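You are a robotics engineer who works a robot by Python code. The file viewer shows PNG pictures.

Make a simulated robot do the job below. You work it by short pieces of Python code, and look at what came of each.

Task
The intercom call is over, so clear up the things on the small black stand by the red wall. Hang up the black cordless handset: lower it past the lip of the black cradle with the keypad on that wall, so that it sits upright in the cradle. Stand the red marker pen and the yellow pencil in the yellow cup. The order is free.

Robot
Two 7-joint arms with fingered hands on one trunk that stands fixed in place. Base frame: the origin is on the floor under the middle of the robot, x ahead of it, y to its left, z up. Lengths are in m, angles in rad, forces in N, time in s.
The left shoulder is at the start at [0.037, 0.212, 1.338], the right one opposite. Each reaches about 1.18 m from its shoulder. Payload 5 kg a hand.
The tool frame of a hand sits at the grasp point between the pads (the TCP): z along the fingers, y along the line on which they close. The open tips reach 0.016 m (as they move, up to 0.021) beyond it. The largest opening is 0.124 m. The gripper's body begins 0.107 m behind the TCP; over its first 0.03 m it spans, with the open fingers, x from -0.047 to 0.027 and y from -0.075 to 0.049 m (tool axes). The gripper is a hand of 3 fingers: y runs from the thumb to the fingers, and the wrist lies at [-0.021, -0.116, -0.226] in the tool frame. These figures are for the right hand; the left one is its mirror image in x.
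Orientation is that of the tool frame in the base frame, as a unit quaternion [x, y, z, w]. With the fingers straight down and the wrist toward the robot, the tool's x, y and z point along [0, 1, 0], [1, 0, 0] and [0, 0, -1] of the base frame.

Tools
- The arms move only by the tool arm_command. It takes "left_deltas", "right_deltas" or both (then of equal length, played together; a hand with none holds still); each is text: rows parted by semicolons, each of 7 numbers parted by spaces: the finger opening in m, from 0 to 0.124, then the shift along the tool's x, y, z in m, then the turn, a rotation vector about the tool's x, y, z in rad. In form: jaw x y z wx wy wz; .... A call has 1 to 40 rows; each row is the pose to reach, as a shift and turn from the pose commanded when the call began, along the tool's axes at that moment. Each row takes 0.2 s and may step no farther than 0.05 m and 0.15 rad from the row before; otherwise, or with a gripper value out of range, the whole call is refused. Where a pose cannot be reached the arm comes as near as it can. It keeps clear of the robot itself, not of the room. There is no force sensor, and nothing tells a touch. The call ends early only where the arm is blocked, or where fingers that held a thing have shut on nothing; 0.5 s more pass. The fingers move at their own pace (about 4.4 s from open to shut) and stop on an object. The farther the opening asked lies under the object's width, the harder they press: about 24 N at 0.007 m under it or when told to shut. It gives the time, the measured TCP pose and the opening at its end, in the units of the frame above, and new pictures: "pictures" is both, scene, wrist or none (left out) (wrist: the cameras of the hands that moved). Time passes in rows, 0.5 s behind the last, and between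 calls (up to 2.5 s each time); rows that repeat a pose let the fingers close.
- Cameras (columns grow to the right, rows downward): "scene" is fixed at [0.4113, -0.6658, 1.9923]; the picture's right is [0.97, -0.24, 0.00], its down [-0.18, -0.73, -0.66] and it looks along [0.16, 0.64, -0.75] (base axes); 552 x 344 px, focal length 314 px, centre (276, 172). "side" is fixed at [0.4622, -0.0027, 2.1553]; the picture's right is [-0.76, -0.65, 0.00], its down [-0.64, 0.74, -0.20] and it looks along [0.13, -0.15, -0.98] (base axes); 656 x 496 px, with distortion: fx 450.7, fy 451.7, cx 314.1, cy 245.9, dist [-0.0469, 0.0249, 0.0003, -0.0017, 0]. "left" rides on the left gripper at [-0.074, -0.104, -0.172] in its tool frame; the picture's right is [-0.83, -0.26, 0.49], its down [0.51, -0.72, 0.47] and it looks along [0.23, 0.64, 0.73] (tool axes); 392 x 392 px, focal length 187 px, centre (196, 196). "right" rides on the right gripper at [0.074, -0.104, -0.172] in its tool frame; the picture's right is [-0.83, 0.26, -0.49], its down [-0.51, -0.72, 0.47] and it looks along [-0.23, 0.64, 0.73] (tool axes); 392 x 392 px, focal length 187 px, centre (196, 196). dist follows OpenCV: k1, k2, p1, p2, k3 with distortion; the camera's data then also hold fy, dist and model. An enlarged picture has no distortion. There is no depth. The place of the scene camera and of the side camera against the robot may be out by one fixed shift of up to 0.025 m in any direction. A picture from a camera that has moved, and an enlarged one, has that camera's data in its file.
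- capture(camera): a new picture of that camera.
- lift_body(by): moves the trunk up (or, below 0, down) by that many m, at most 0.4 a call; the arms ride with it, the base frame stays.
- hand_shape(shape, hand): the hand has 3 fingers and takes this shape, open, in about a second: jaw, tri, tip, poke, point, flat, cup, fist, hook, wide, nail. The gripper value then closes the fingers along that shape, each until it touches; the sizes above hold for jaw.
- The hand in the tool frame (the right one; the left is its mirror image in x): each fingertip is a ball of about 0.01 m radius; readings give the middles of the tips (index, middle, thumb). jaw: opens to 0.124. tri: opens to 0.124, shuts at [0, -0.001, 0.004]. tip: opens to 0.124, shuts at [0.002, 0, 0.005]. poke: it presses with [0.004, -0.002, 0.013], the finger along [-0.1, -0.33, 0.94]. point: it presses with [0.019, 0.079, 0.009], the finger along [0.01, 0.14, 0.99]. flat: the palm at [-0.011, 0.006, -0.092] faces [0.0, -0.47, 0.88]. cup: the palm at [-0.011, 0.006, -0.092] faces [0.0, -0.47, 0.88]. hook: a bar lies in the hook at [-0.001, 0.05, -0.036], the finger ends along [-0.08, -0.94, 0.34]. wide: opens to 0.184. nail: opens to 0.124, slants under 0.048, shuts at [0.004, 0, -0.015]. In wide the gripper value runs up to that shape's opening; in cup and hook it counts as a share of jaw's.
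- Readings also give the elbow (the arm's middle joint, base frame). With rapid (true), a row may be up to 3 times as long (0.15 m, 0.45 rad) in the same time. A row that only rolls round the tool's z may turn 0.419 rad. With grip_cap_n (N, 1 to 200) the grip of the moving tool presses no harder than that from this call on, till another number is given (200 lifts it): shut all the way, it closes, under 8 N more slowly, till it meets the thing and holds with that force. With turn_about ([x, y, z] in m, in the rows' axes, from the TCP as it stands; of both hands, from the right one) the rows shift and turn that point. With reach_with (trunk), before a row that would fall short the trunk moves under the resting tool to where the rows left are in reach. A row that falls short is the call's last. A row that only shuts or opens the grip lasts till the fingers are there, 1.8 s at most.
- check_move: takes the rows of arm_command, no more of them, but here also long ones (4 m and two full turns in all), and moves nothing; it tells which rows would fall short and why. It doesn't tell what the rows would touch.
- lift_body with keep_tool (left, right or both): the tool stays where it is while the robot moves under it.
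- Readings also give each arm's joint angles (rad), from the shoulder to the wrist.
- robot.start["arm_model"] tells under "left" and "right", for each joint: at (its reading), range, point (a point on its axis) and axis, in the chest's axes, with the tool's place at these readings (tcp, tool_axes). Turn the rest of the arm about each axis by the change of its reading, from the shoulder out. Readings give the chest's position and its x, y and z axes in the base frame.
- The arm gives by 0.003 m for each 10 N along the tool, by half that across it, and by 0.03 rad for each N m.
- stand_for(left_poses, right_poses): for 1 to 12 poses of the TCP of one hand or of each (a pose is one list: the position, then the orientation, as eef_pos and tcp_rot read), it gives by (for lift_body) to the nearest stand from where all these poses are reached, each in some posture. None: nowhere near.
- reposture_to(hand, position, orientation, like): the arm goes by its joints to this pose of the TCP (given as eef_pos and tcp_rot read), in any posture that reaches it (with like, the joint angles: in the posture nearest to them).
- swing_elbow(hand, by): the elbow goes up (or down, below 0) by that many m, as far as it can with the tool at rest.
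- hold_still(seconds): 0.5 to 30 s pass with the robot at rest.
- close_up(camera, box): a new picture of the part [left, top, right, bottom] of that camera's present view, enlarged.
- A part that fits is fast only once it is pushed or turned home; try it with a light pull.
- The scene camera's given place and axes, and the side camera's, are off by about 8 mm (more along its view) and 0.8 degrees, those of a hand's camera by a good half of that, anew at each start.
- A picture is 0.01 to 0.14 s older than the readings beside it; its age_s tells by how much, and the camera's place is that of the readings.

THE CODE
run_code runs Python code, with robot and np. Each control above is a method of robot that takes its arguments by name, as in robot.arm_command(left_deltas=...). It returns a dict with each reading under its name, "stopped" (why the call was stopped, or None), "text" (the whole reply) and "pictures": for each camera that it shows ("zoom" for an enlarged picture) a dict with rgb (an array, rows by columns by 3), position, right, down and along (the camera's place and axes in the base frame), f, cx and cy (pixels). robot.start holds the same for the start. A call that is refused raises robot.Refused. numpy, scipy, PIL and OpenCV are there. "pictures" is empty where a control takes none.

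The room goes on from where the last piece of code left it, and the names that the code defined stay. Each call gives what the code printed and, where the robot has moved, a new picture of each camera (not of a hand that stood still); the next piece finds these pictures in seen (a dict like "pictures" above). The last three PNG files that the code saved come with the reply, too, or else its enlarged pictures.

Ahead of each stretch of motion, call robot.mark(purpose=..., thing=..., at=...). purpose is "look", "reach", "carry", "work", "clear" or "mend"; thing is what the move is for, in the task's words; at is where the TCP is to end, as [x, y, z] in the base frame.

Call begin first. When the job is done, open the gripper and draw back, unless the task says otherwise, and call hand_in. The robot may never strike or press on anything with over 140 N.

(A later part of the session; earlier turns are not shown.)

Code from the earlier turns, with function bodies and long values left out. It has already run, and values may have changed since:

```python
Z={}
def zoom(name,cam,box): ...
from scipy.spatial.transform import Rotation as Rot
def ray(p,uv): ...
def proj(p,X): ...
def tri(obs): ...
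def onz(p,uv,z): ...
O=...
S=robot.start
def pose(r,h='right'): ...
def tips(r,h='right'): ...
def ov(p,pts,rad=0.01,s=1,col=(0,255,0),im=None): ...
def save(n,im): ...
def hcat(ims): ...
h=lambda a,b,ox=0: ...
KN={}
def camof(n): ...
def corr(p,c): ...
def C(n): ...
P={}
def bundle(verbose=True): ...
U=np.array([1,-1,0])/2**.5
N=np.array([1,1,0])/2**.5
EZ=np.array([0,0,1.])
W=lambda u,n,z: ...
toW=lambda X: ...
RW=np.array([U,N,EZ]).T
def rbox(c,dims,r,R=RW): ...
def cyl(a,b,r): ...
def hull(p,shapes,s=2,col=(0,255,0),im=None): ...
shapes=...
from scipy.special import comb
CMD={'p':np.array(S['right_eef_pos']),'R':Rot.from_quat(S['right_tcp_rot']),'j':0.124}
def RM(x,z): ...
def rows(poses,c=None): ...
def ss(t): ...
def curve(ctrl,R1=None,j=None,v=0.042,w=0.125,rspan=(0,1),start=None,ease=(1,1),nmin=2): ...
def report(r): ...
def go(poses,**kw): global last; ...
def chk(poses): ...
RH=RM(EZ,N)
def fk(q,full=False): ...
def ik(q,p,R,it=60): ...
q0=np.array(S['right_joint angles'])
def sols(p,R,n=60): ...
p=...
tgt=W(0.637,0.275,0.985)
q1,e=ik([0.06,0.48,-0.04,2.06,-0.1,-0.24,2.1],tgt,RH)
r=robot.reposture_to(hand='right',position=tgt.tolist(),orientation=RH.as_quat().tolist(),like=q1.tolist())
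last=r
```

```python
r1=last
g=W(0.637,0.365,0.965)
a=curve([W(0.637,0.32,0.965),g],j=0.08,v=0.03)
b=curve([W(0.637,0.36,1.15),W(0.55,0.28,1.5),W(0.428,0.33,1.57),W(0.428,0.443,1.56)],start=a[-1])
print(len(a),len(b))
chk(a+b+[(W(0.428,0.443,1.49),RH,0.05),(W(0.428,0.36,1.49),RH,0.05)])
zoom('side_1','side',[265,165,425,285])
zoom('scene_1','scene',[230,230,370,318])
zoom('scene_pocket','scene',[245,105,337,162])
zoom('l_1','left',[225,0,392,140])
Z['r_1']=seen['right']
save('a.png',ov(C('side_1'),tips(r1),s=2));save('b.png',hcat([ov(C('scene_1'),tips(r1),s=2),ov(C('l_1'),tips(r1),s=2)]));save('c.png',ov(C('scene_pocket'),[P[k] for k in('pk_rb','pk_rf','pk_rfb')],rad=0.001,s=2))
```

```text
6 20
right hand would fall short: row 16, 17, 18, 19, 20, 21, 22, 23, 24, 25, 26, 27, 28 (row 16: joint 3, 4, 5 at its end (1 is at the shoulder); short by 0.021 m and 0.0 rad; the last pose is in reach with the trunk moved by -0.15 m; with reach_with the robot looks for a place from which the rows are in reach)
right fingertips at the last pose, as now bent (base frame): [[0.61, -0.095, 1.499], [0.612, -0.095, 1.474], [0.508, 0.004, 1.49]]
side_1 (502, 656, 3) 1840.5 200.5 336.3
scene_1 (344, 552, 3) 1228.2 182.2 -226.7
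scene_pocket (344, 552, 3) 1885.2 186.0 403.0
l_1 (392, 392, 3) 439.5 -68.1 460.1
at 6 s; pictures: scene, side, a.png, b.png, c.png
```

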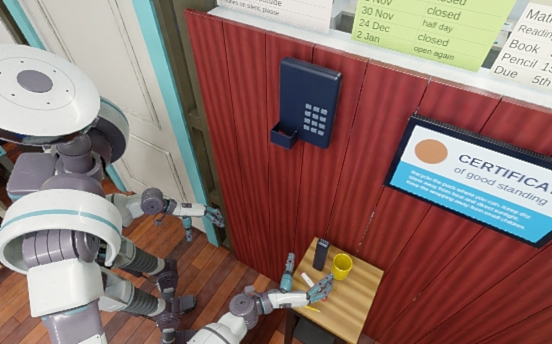

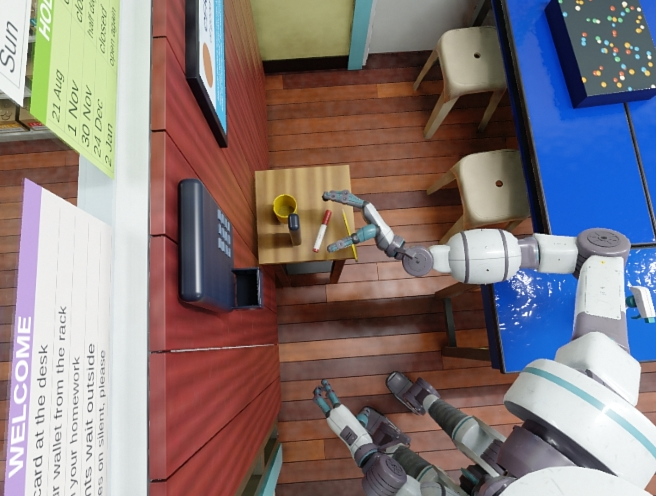

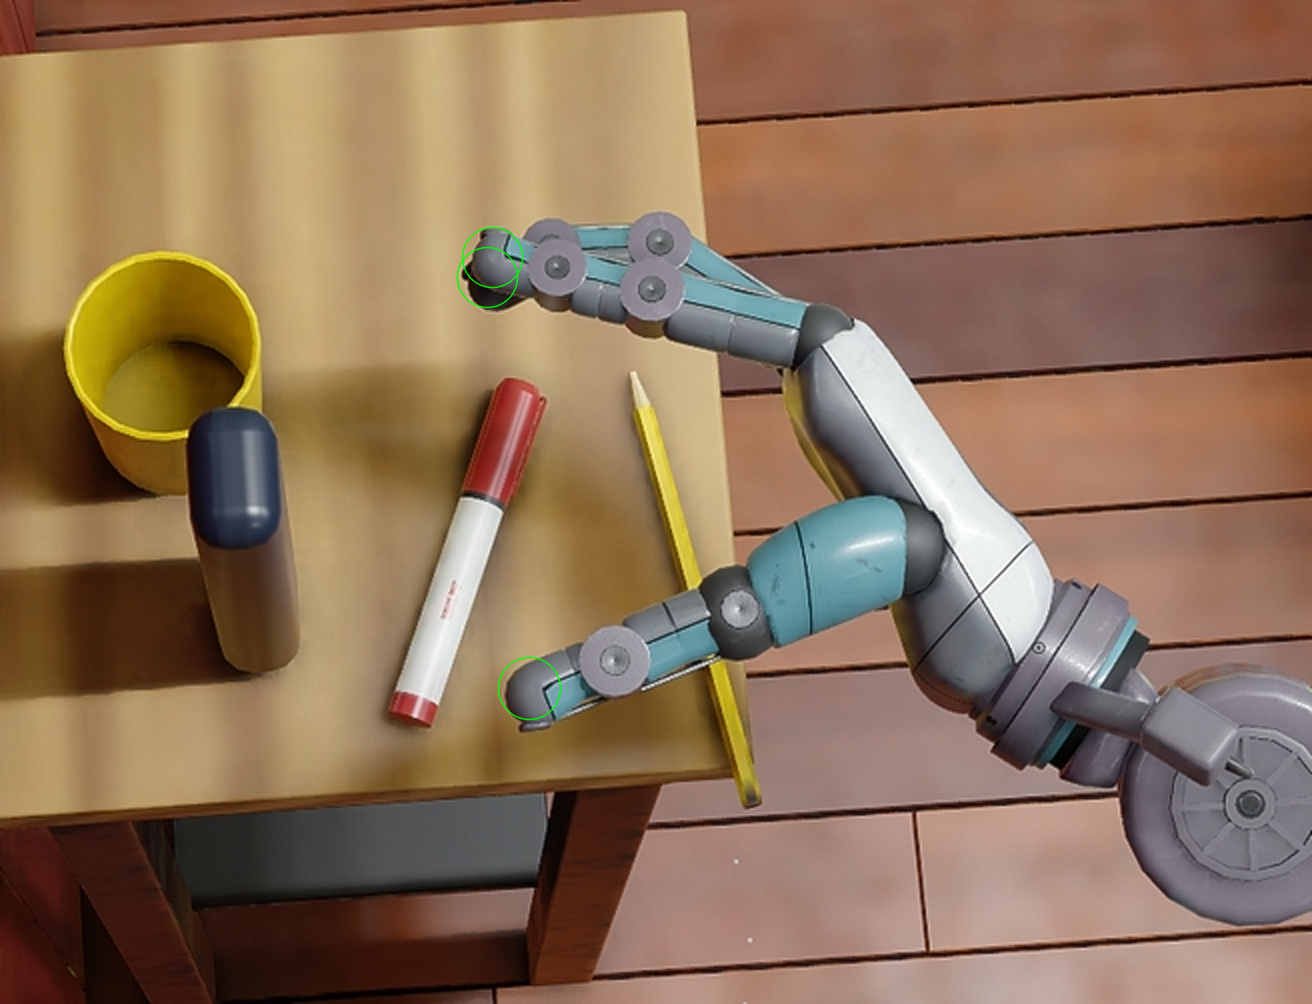

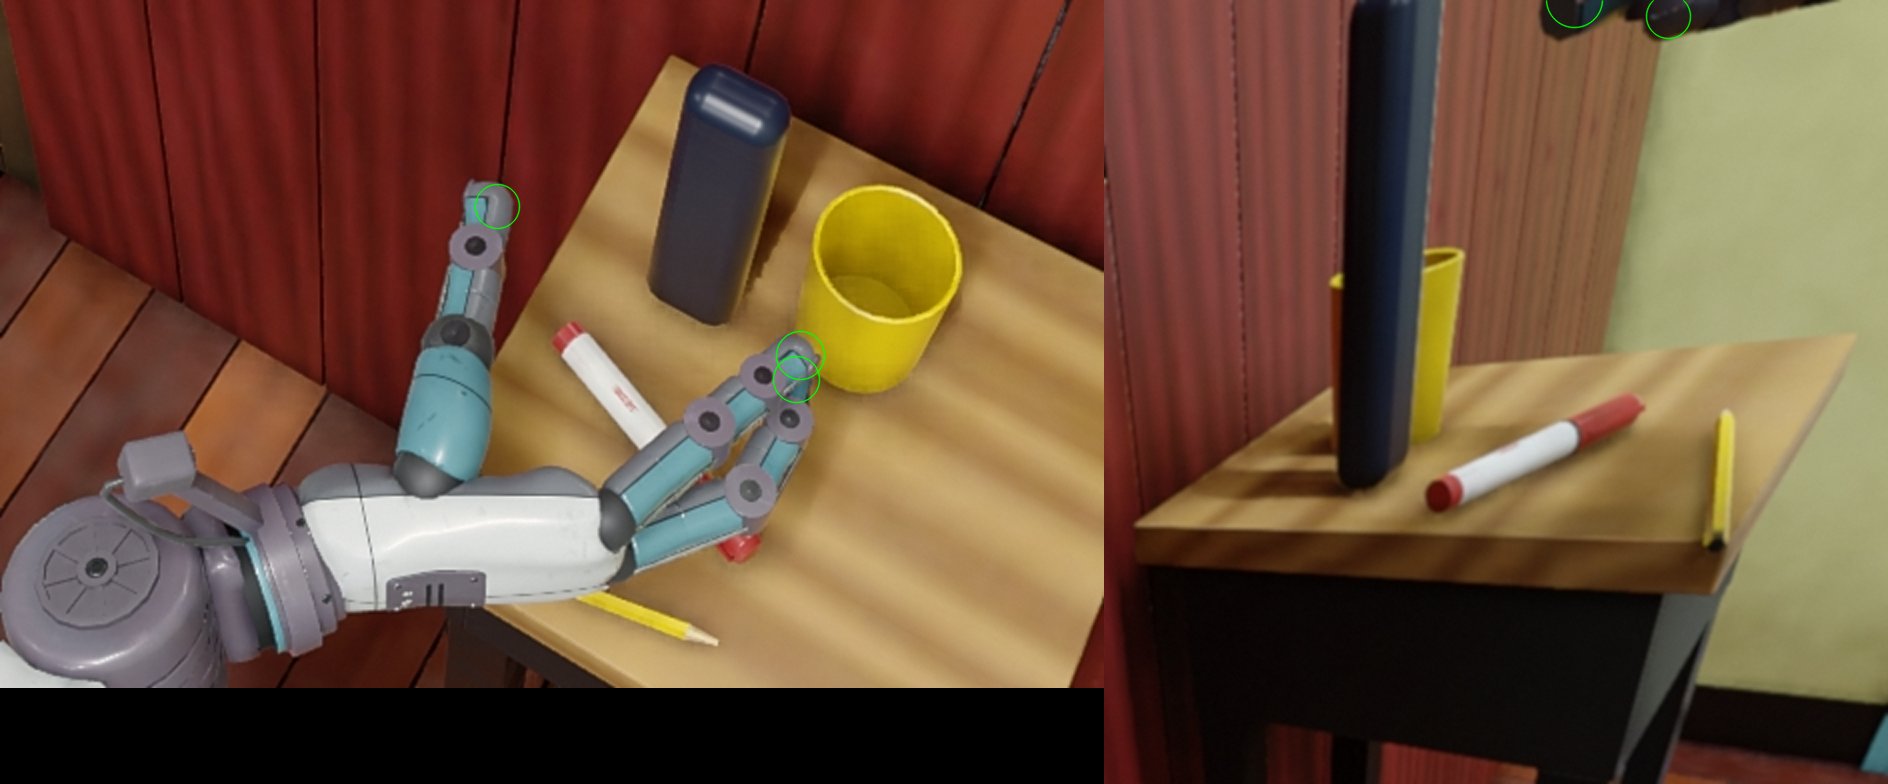

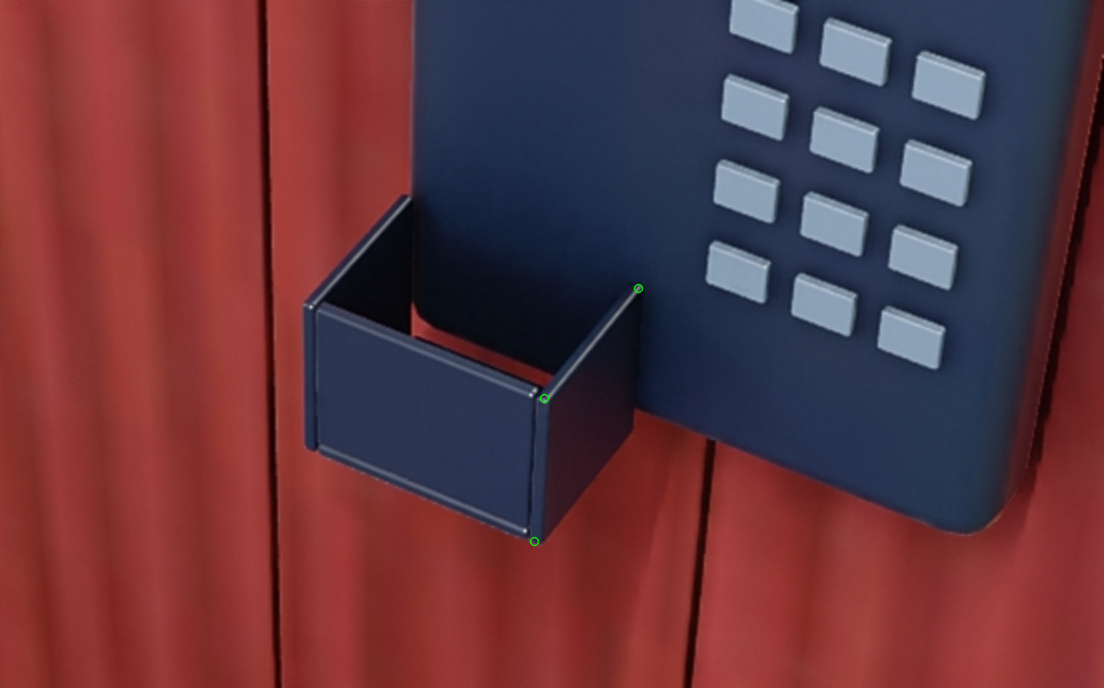

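```python
qn=np.array(last['right_joint angles'])
def carry(yaw,pitch,s0,s1,start,ctrl,n=26):
    cp=np.array([start]+ctrl);m=len(cp)-1;out=[]
    for i in range(1,n+1):
        t=i/n;tt=ss(t)
        p=sum(comb(m,k)*tt**k*(1-tt)**(m-k)*cp[k] for k in range(m+1))
        b=ss((t-0.04)/(s0-0.04))*(1-ss((t-s0)/(s1-s0)))
        out.append((p,Rot.from_rotvec(EZ*yaw*b)*Rot.from_rotvec(U*pitch*b)*RH,0.03))
    return out
ctrl=[W(0.637,0.36,1.03),W(0.62,0.30,1.10),W(0.52,0.34,1.55),W(0.428,0.41,1.57)]
def sim(poses,q=None,show=False):
    q=qn if q is None else q;me=0
    for p,R,j in poses:
        q,e=ik(q,p,R);me=max(me,e)
        if show: print(toW(p).round(3),q.round(2),round(e,3),fk(q,True)[2][3].round(2))
    return q,me
for yaw in (0.3,0.45,0.6,0.75):
    for pitch in (0,0.2):
        b=carry(yaw,pitch,0.35,0.8,g,ctrl)
        q,me=sim(a+b)
        rr=robot.check_move(right_deltas=rows(a+b))
        print(yaw,pitch,q.round(2),round(me,3),rr['text'].split('\n')[0][:170])
print(rr.keys())
```

```text
0.3 0 [ 2.97  0.41 -2.57  2.51  2.86  1.01  1.04] 0.262 right hand would fall short: row 22, 23, 24, 25, 26, 27, 28, 29, 30, 31, 32 (row 22: joint 3, 4, 5 at its end (1 is at the shoulder); short by 0.029 m and 0.035 rad; anot
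0.3 0.2 [ 2.97  0.41 -2.57  2.51  2.86  1.01  1.04] 0.262 right hand would fall short: row 22, 23, 24, 25, 26, 27, 28, 29, 30, 31, 32 (row 22: joint 3, 4, 5 at its end (1 is at the shoulder); short by 0.005 m and 0.017 rad; anot
0.45 0 [ 2.97  0.41 -2.57  2.51  2.86  1.01  1.04] 0.262 right hand would fall short: row 22, 23, 24, 25, 26, 27, 28, 29, 30, 31, 32 (row 22: joint 3, 5 at its end (1 is at the shoulder); short by 0.019 m and 0.035 rad; another
0.45 0.2 [ 2.97  0.41 -2.57  2.51  2.86  1.01  1.04] 0.262 right hand would fall short: row 23, 24, 25, 26, 27, 28, 29, 30, 31, 32 (row 23: joint 3, 4, 5 at its end (1 is at the shoulder); short by 0.043 m and 0.07 rad; another p
0.6 0 [ 1.45  0.23 -0.48  2.41  0.14 -1.88  2.15] 0.0 every row is in reach
0.6 0.2 [ 2.97  0.41 -2.57  2.51  2.86  1.01  1.04] 0.262 every row is in reach
0.75 0 [ 1.48  0.29 -0.52  2.41  0.17 -1.87  2.22] 0.0 every row is in reach
0.75 0.2 [ 2.97  0.41 -2.57  2.51  2.86  1.01  1.04] 0.262 every row is in reach
dict_keys(['stopped', 'text', 'every row is in reach', 'right fingertips at the last pose, as now bent (base frame)', 'pictures'])
at 6 s; pictures: scene, side
```

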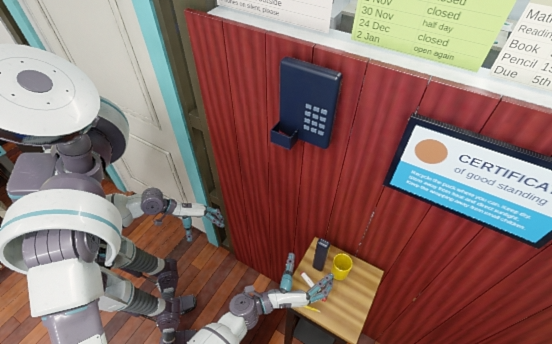

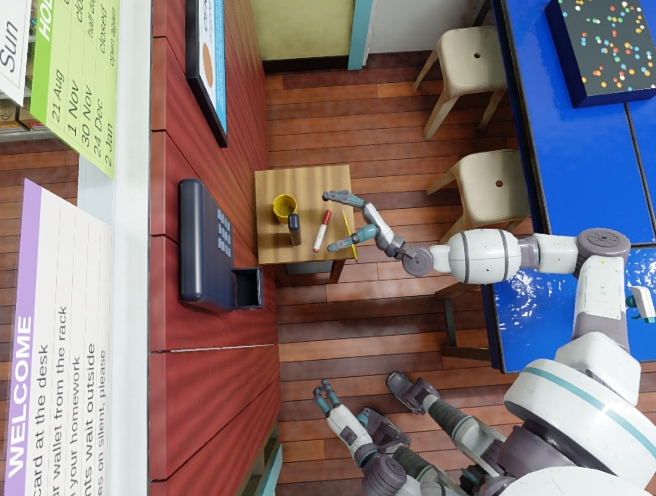

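```python
zoom('r_1a','right',[0,30,150,180]);zoom('r_1b','right',[135,215,312,392])
save('a.png',hcat([ov(C('r_1a'),[P[k] for k in('c_bl','c_br','c_ml')],rad=0.003,s=2),hull(C('r_1b'),[shapes[0],shapes[3]],im=ov(C('r_1b'),[P['D'],P['mend']],rad=0.002,s=2))]))
sim(a+carry(0.7,0,0.35,0.8,g,ctrl),show=True)
```

```text
r_1a (392, 392, 3) 489.3 512.2 433.8
r_1b (392, 392, 3) 414.6 135.1 -42.1
[0.637 0.283 0.982] [ 0.31  1.   -0.64  2.04  2.11  0.63  0.3 ] 0.0 [ 0.08 -0.6   1.06]
[0.637 0.298 0.976] [ 0.34  0.96 -0.66  2.02  2.12  0.62  0.27] 0.0 [ 0.09 -0.59  1.05]
[0.637 0.322 0.969] [ 0.39  0.91 -0.68  1.98  2.14  0.62  0.23] 0.0 [ 0.1  -0.58  1.03]
[0.637 0.344 0.966] [ 0.43  0.87 -0.71  1.95  2.16  0.61  0.19] 0.0 [ 0.11 -0.56  1.02]
[0.637 0.358 0.965] [ 0.46  0.85 -0.72  1.93  2.17  0.61  0.17] 0.0 [ 0.12 -0.55  1.01]
[0.637 0.365 0.965] [ 0.47  0.83 -0.73  1.92  2.18  0.61  0.16] 0.0 [ 0.13 -0.55  1.01]
[0.637 0.365 0.966] [ 0.47  0.83 -0.73  1.93  2.18  0.61  0.15] 0.0 [ 0.13 -0.55  1.01]
[0.637 0.365 0.969] [ 0.47  0.85 -0.72  1.93  2.18  0.58  0.17] 0.0 [ 0.13 -0.55  1.02]
[0.637 0.364 0.975] [ 0.48  0.88 -0.71  1.92  2.15  0.49  0.23] 0.0 [ 0.13 -0.56  1.03]
[0.637 0.363 0.982] [ 0.48  0.9  -0.67  1.89  2.06  0.33  0.34] 0.0 [ 0.13 -0.57  1.03]
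[0.636 0.361 0.992] [ 0.41  0.84 -0.5   1.86  1.85  0.08  0.52] 0.0 [ 0.11 -0.56  1.01]
[0.635 0.358 1.004] [ 0.33  0.64 -0.2   1.82  1.79 -0.32  0.44] 0.0 [ 0.09 -0.49  0.95]
[0.632 0.354 1.02 ] [ 0.37  0.63 -0.17  1.79  1.89 -0.48  0.37] 0.0 [ 0.11 -0.49  0.95]
[0.629 0.35  1.039] [ 0.4   0.65 -0.16  1.78  1.94 -0.58  0.36] 0.0 [ 0.12 -0.5   0.96]
[0.625 0.346 1.064] [ 0.42  0.69 -0.16  1.81  1.95 -0.6   0.4 ] 0.0 [ 0.13 -0.51  0.97]
[0.618 0.342 1.094] [ 0.42  0.74 -0.17  1.88  1.92 -0.54  0.5 ] 0.0 [ 0.12 -0.53  0.99]
[0.61  0.339 1.129] [ 0.43  0.82 -0.2   1.96  1.83 -0.44  0.66] 0.0 [ 0.12 -0.56  1.02]
[0.6   0.337 1.17 ] [ 0.47  0.97 -0.3   2.07  1.62 -0.26  0.99] 0.0 [ 0.13 -0.6   1.07]
[0.588 0.336 1.216] [ 0.47  0.95 -0.22  2.18  1.09 -0.34  1.54] 0.0 [ 0.13 -0.6   1.06]
[0.575 0.337 1.265] [ 0.49  0.81 -0.1   2.28  0.85 -0.58  1.73] 0.0 [ 0.14 -0.55  1.02]
[0.56  0.34  1.315] [ 0.57  0.71 -0.07  2.38  0.68 -0.81  1.87] 0.0 [ 0.18 -0.52  1.  ]
[0.543 0.345 1.365] [ 0.71  0.63 -0.11  2.45  0.54 -1.04  1.98] 0.0 [ 0.23 -0.49  1.  ]
[0.527 0.351 1.412] [ 0.87  0.57 -0.18  2.49  0.43 -1.26  2.06] 0.0 [ 0.29 -0.47  1.02]
[0.51  0.359 1.455] [ 1.03  0.51 -0.26  2.51  0.34 -1.46  2.12] 0.0 [ 0.35 -0.44  1.06]
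[0.493 0.367 1.491] [ 1.18  0.46 -0.34  2.5   0.28 -1.62  2.15] 0.0 [ 0.4  -0.41  1.09]
[0.478 0.376 1.52 ] [ 1.29  0.4  -0.4   2.48  0.23 -1.73  2.17] 0.0 [ 0.43 -0.39  1.13]
[0.464 0.385 1.541] [ 1.36  0.36 -0.43  2.46  0.21 -1.79  2.18] 0.0 [ 0.45 -0.37  1.16]
[0.452 0.393 1.555] [ 1.41  0.33 -0.46  2.44  0.2  -1.83  2.18] 0.0 [ 0.47 -0.35  1.17]
[0.442 0.4   1.564] [ 1.44  0.31 -0.48  2.43  0.19 -1.85  2.19] 0.0 [ 0.47 -0.34  1.18]
[0.434 0.405 1.568] [ 1.46  0.29 -0.5   2.42  0.18 -1.86  2.2 ] 0.0 [ 0.48 -0.33  1.19]
[0.43  0.409 1.57 ] [ 1.47  0.28 -0.51  2.41  0.17 -1.87  2.2 ] 0.0 [ 0.48 -0.33  1.19]
[0.428 0.41  1.57 ] [ 1.47  0.28 -0.51  2.41  0.17 -1.87  2.2 ] 0.0 [ 0.48 -0.32  1.2 ]
at 6 s; pictures: a.png
```

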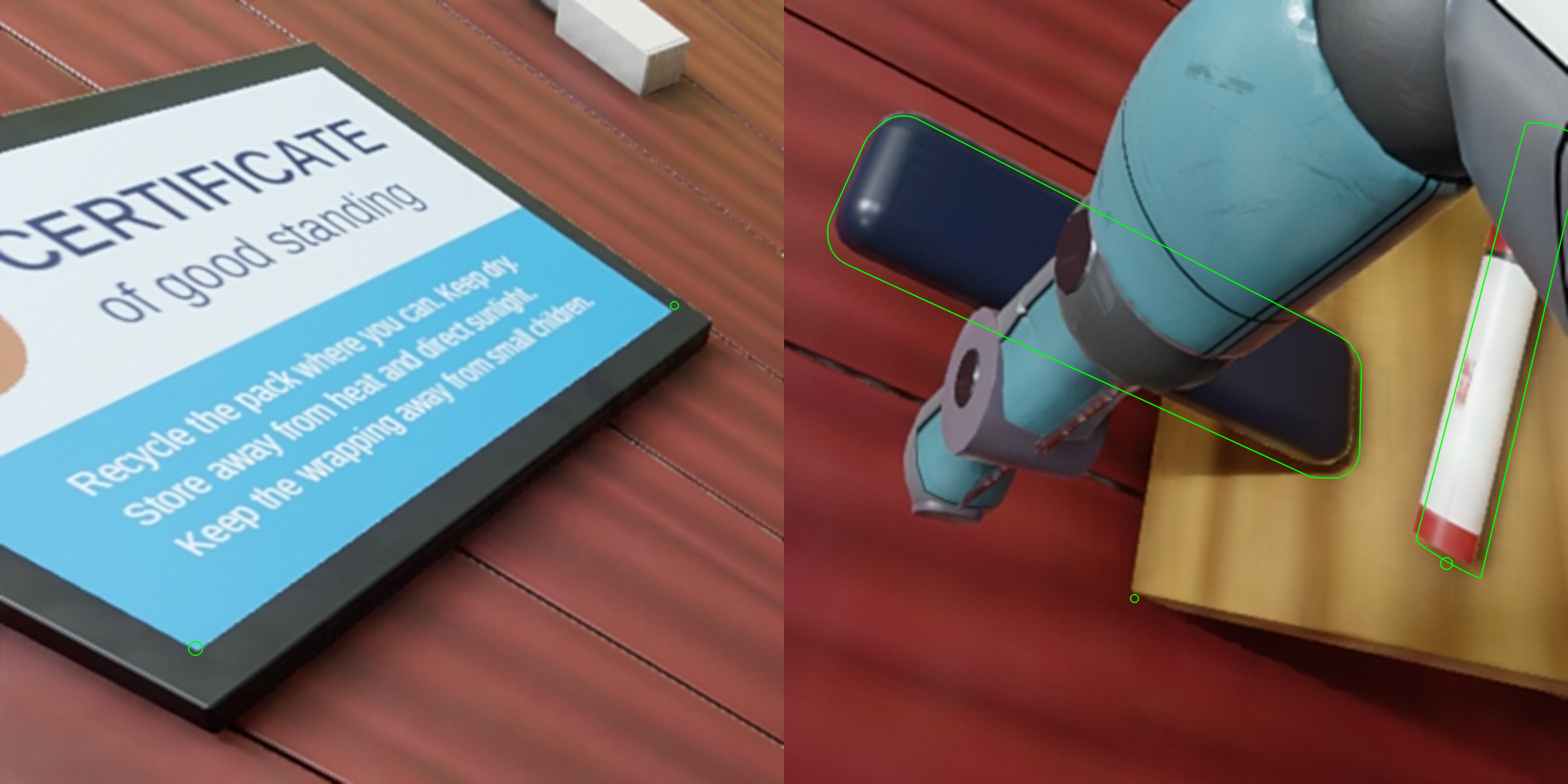

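```python
t1=tips(r1)
KN['ri1']=(t1[0],{'side_1':h(495,260),'scene_1':h(797,356)},0.0012)
KN['rm1']=(t1[1],{'side_1':h(492,282),'l_1':h(1668,16,1104)},0.0015)
KN['rt1']=(t1[2],{'side_1':h(535,691),'scene_1':h(493,204)},0.0015)
O['c_bl']['r_1a']=h(200,652);O['c_br']['r_1a']=h(673,304);O['D']['r_1b']=h(1133,591,784);O['mend']['r_1b']=h(1446,552,784)
bundle(False)
for k in P: print(k,toW(P[k]))
```

```text
{'scene': array([ 0.0072, -0.0008,  0.0057, -0.0094,  0.0034,  0.0057]), 'side': array([-0.0098,  0.    ,  0.0115,  0.0053, -0.0019,  0.0007]), 'right': array([ 0.0011, -0.0083,  0.0026, -0.0005,  0.0052,  0.0034]), 'left': array([-0.0015,  0.0013, -0.0027, -0.0038, -0.0085,  0.0008])} [ 0.0074  0.0038 -0.0055] 26.678861935334155
sd A [0.0012 0.0009 0.0015]
A [0.8675 0.4856 0.8   ]
B [0.8658 0.1884 0.8004]
C [0.5676 0.1891 0.7987]
D [0.5699 0.4871 0.7993]
ptip [0.7223 0.2209 0.806 ]
pend [0.553  0.1913 0.806 ]
mcap [0.7169 0.2621 0.8128]
mend [0.593  0.3152 0.8093]
cuptop [0.7183 0.394  0.8912]
htop [0.6381 0.368  1.0081]
pk_rb [0.462  0.4719 1.3688]
pk_rf [0.4616 0.4237 1.3704]
pk_rfb [0.4613 0.4229 1.3223]
k11 [0.489  0.4709 1.4615]
k13 [0.535  0.4706 1.4614]
k41 [0.4886 0.47   1.3873]
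k43 [0.5351 0.47   1.3866]
c_tl [0.7602 0.4886 1.4992]
c_bl [0.7602 0.4886 1.2774]
c_ml [0.7606 0.4884 1.3782]
c_br [1.1303 0.4865 1.2776]
at 6 s; pictures: none, as the robot has not moved
```

```python
g=W(0.6385,0.366,0.968)
robot.mark(purpose='reach',thing='black cordless handset',at=g.tolist())
r2=go(curve([W(0.6385,0.32,0.968),g],j=0.07,v=0.022))
zoom('side_2','side',[255,170,365,253]);zoom('l_2','left',[225,0,345,120]);zoom('scene_2','scene',[275,220,367,278])
save('a.png',ov(C('side_2'),tips(r2),s=2));save('b.png',hcat([ov(C('scene_2'),tips(r2),s=2),ov(C('l_2'),tips(r2),s=2)]))
```

```text
t 8.0 stopped None W [0.6377 0.3652 0.968 ] err [-0.0008 -0.0008  0.    ] rot err [ 0.0014  0.0026 -0.0011] gap 0.069
 q [0.473, 0.827, -0.723, 1.92, 2.182, 0.606, 0.155] elbow [0.1306, -0.5486, 1.0089] tips [[0.0082, 0.0442, 0.0048], [-0.0153, 0.0438, 0.005], [0.0002, -0.0444, 0.0042]] chest [0.0183, 0.0004, 1.3435]
side_2 (502, 656, 3) 2684.4 352.1 455.6
l_2 (392, 392, 3) 611.6 -94.7 640.3
scene_2 (344, 552, 3) 1863.5 9.1 -284.7
at 8 s; pictures: scene, right, side, a.png, b.png
```

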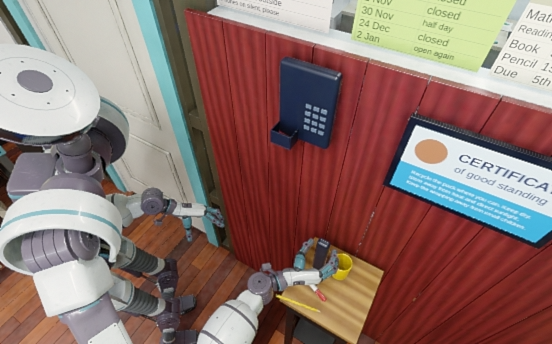

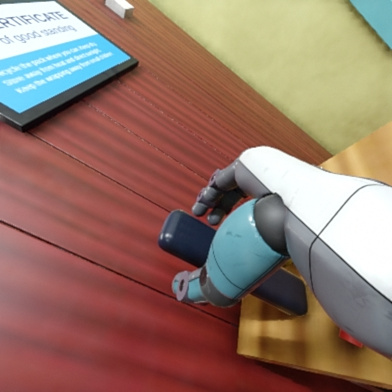

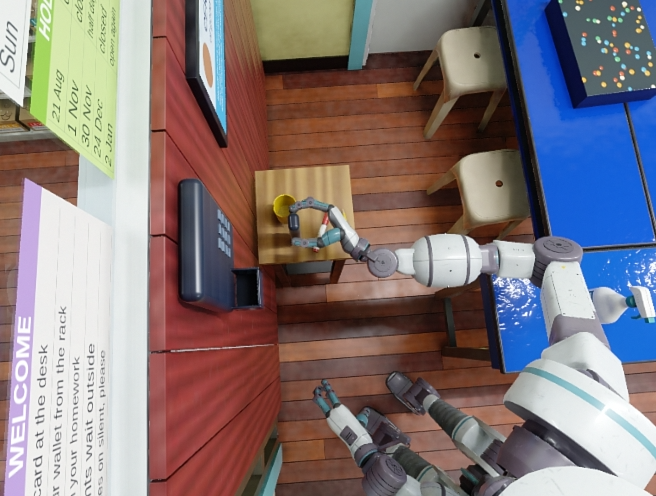

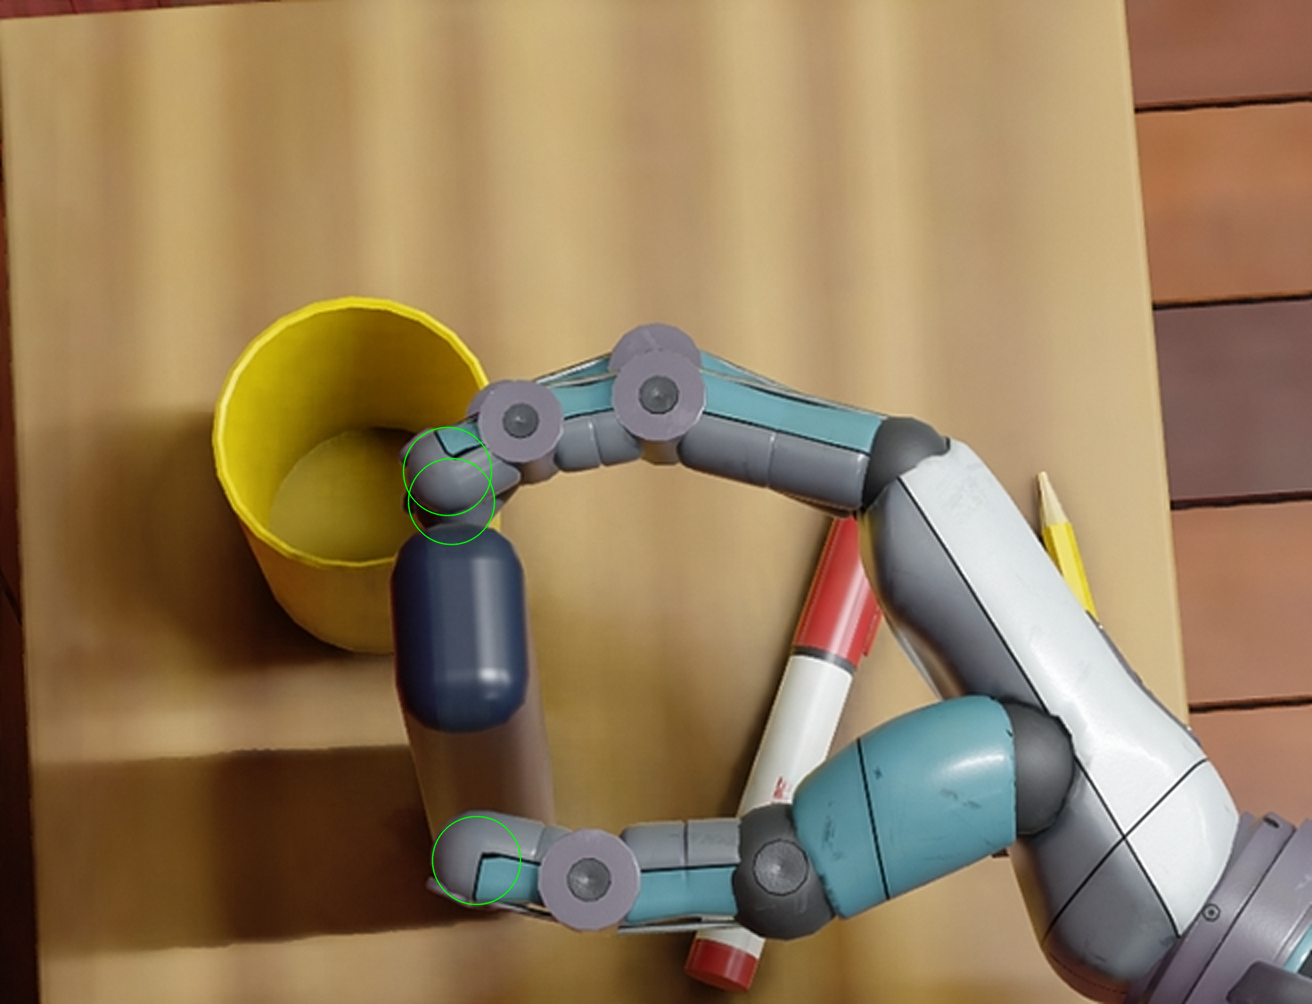

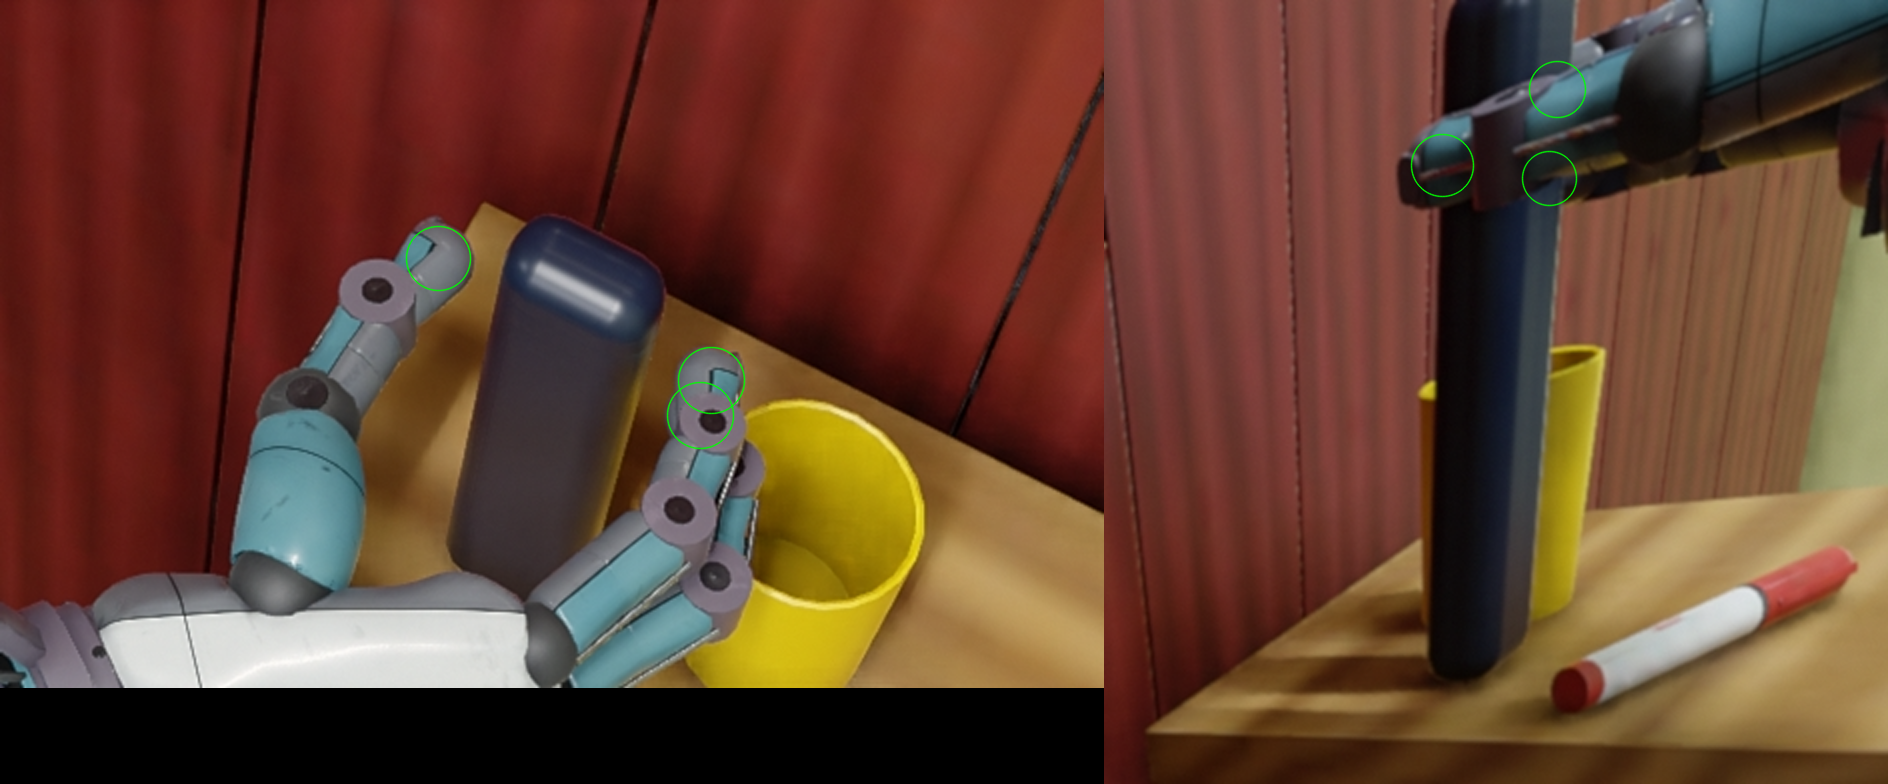

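```python
r3=go([(g,RH,0.036)]*2)
zoom('side_2','side',[255,170,365,253]);zoom('l_2','left',[225,0,345,120]);zoom('scene_2','scene',[275,220,367,278])
HD=(0.047,0.030,0.21);HC=W(0.6385,0.368,0.9045);hs=[rbox(HC,HD,0.013)]
save('a.png',hull(C('side_2'),hs,im=ov(C('side_2'),tips(r3),s=2)));save('b.png',hcat([hull(C('scene_2'),hs),hull(C('l_2'),hs)]))
```

```text
t 9.3 stopped None W [0.6377 0.365  0.9679] err [-0.0008 -0.001  -0.0001] rot err [ 0.0014  0.0026 -0.0011] gap 0.0427
 q [0.473, 0.827, -0.723, 1.92, 2.182, 0.606, 0.154] elbow [0.1306, -0.5486, 1.0089] tips [[0.0083, 0.0303, 0.0052], [-0.0146, 0.0313, 0.0049], [-0.0004, -0.032, 0.0036]] chest [0.0183, 0.0004, 1.3435]
side_2 (502, 656, 3) 2684.4 352.1 455.6
l_2 (392, 392, 3) 611.6 -94.7 640.3
scene_2 (344, 552, 3) 1863.5 9.1 -284.7
at 9 s; pictures: scene, right, side, a.png, b.png
```

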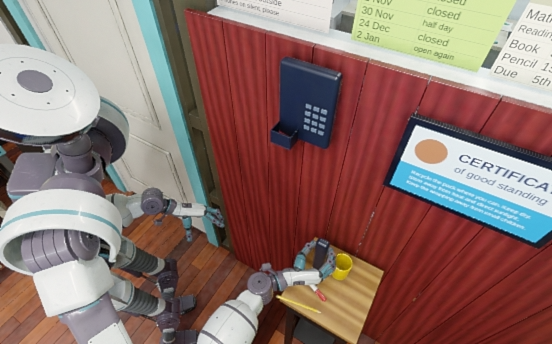

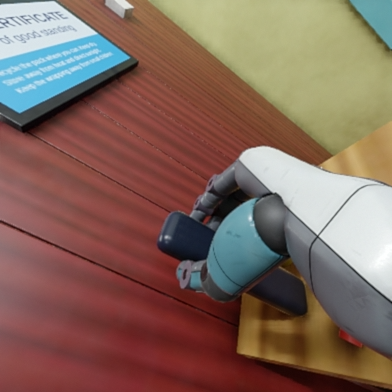

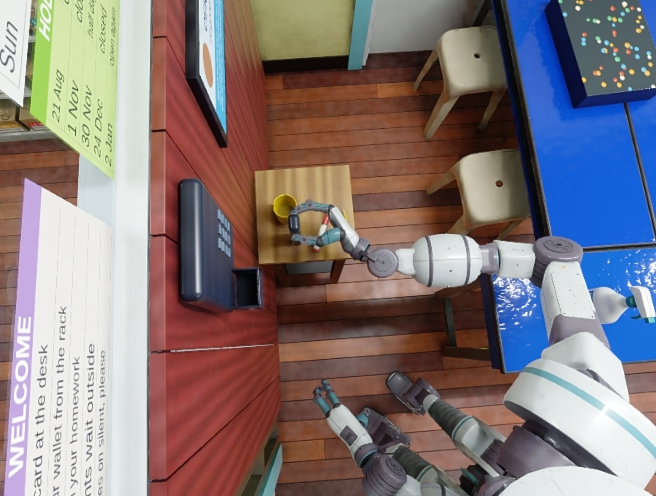

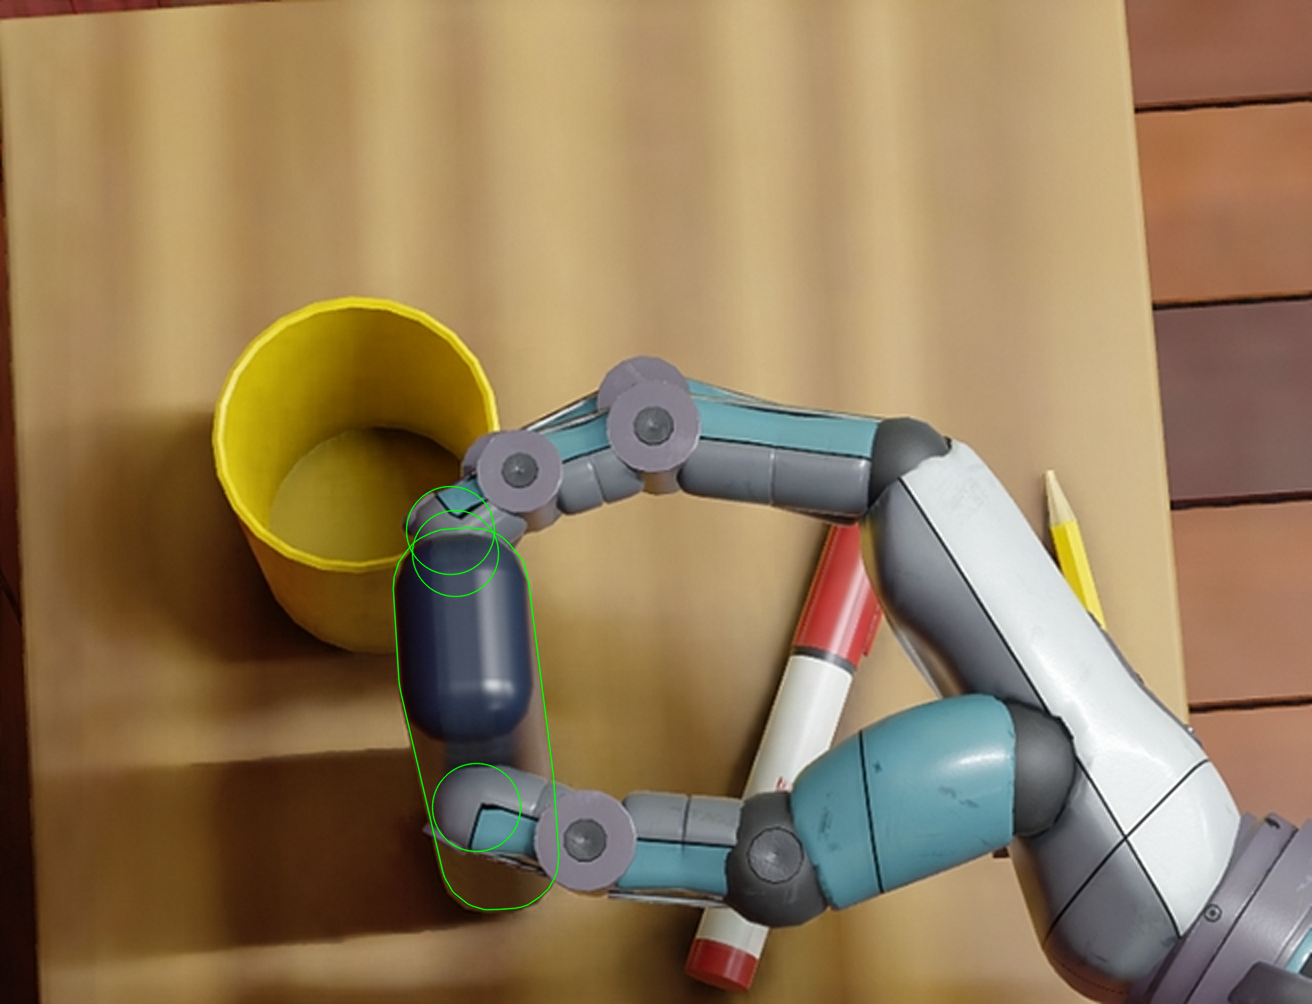

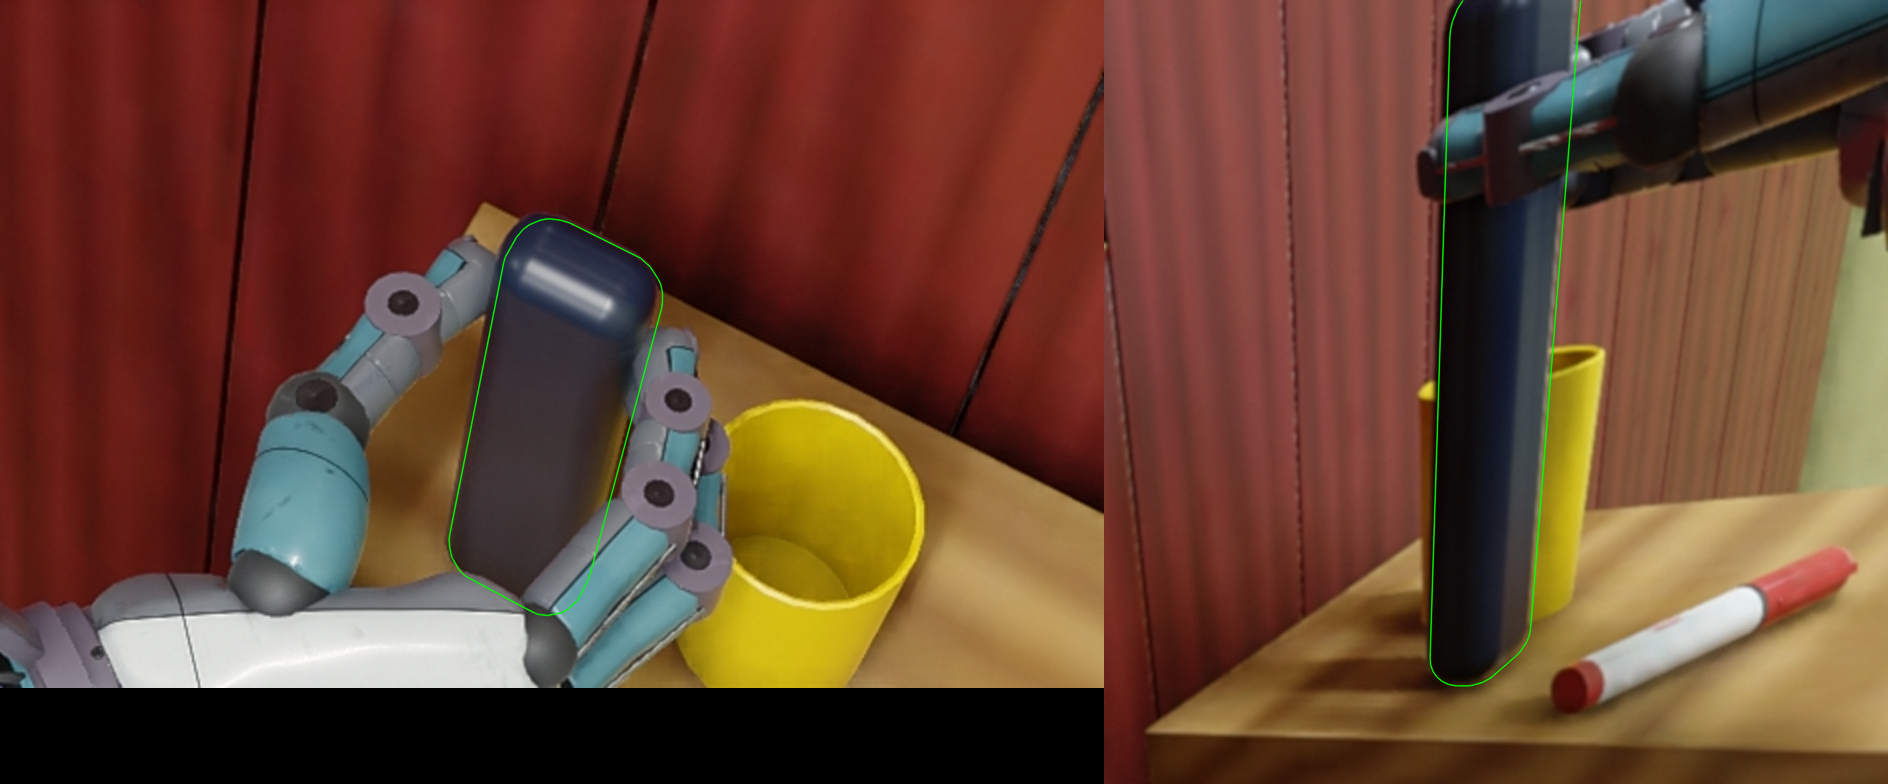

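```python
zoom('l_3','left',[225,0,392,140]);zoom('scene_3','scene',[265,225,395,344])
save('a.png',hcat([ov(Z['l_stand'],[],s=2),ov(Z['l_3'],[],s=2)]))
save('b.png',hcat([ov(Z['scene_stand'],[],s=3)[450:900,300:900],ov(Z['scene_3'],[],s=3)[450:900,300:900]]))
```

```text
l_3 (392, 392, 3) 439.5 -68.1 460.1
scene_3 (344, 552, 3) 908.3 119.9 -153.2
at 9 s; pictures: a.png, b.png
```

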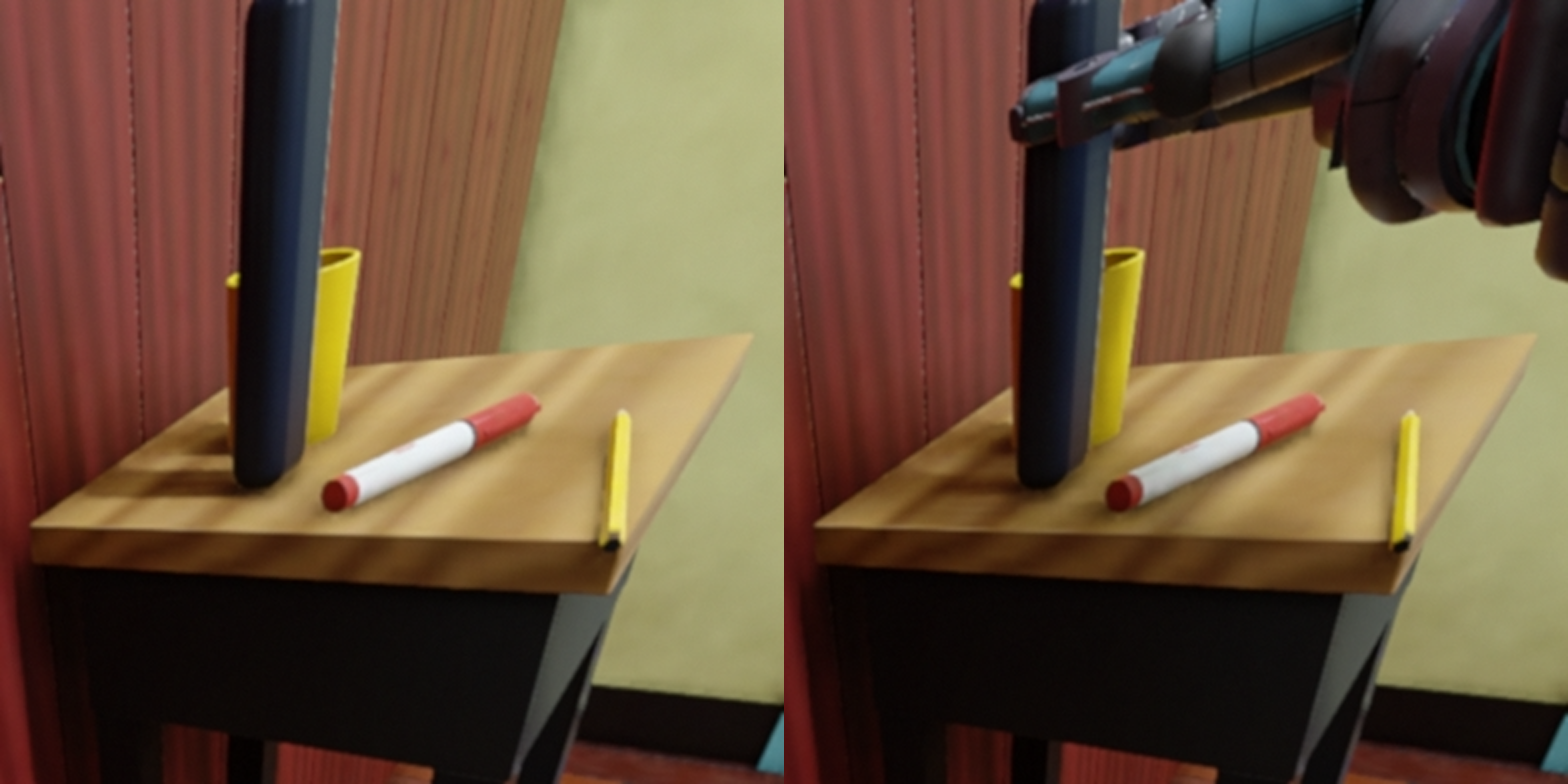

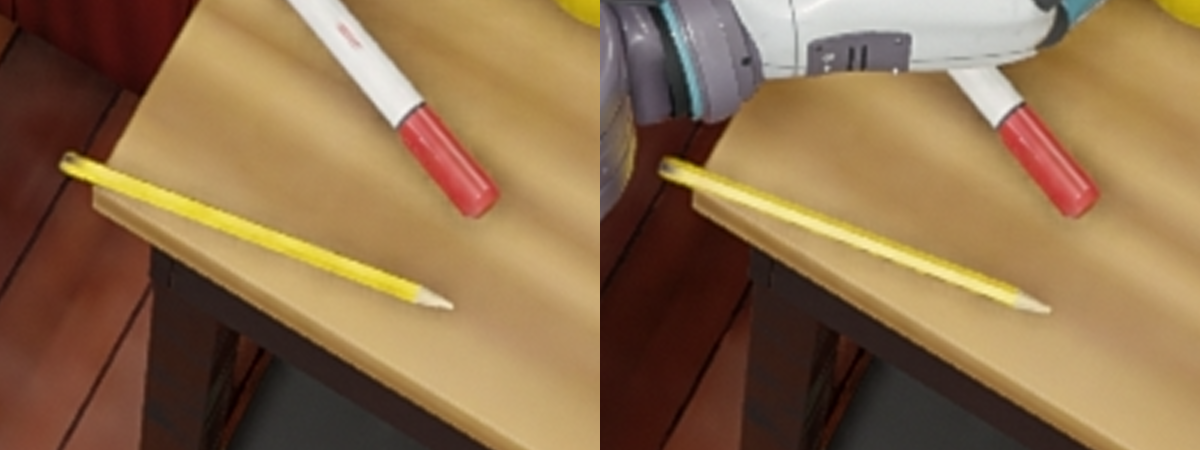

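```python
def carry(yaw,s0,s1,start,ctrl,n,j):
    cp=np.array([start]+ctrl);m=len(cp)-1;out=[]
    for i in range(1,n+1):
        t=i/n;tt=0.15*t+0.85*ss(t)
        p=sum(comb(m,k)*tt**k*(1-tt)**(m-k)*cp[k] for k in range(m+1))
        b=ss((t-0.06)/(s0-0.06))*(1-ss((t-s0)/(s1-s0)))
        out.append((p,Rot.from_rotvec(EZ*yaw*b)*RH,j))
    return out
def steps(ps):
    ps=[(CMD['p'],CMD['R'],0)]+ps
    return max(np.linalg.norm(a[0]-b[0]) for a,b in zip(ps,ps[1:])),max((a[1].inv()*b[1]).magnitude() for a,b in zip(ps,ps[1:]))
ctrl=[W(0.6385,0.362,1.03),W(0.625,0.31,1.06),W(0.52,0.335,1.58),W(0.429,0.425,1.565)]
b=carry(0.68,0.36,0.82,g,ctrl,30,0.036)
qn=np.array(last['right_joint angles']);print(sim(b),steps(b))
print([tuple(toW(p).round(3)[1:]) for p,_,_ in b[-9:]])
t=robot.check_move(right_deltas=rows(b+[(W(0.429,0.446,1.555),RH,0.036),(W(0.429,0.446,1.49),RH,0.036),(W(0.44,0.38,1.49),RH,0.036)]))['text'];print(t)
if t.startswith('every row') and steps(b)[0]<0.05:
    robot.mark(purpose='carry',thing='black cordless handset',at=W(0.429,0.446,1.495).tolist())
    r4=go(b)
    zoom('side_4','side',[170,235,290,335]);zoom('scene_4','scene',[215,55,365,155])
    def held(r):
        p3,R3=pose(r3);p,R=pose(r);D=R*R3.inv()
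        return [rbox(p+D.apply(HC-p3),HD,0.013,D.as_matrix()@RW)]
    save('a.png',hull(C('side_4'),held(r4),im=ov(C('side_4'),tips(r4),s=2)));save('b.png',hull(C('scene_4'),held(r4),s=3,im=ov(C('scene_4'),tips(r4),s=3)))
```

```text
(array([ 1.458 ,  0.264 , -0.5305,  2.3897,  0.1371, -1.8434,  2.2005]), np.float64(9.803835057040753e-05)) (np.float64(0.045655990584365355), 0.11264307270233175)
[(np.float64(0.371), np.float64(1.487)), (np.float64(0.379), np.float64(1.513)), (np.float64(0.388), np.float64(1.534)), (np.float64(0.396), np.float64(1.548)), (np.float64(0.404), np.float64(1.558)), (np.float64(0.412), np.float64(1.563)), (np.float64(0.418), np.float64(1.565)), (np.float64(0.422), np.float64(1.565)), (np.float64(0.425), np.float64(1.565))]
right hand would fall short: row 33 (row 33: joint 4 at its end (1 is at the shoulder); short by 0.019 m and 0.0 rad; the last pose is in reach with the trunk moved by -0.1 m; with reach_with the robot looks for a place from which the rows are in reach)
right fingertips at the last pose, as now bent (base frame): [[0.604, -0.059, 1.498], [0.605, -0.06, 1.474], [0.559, -0.017, 1.49]]
at 9 s; pictures: scene, side
```

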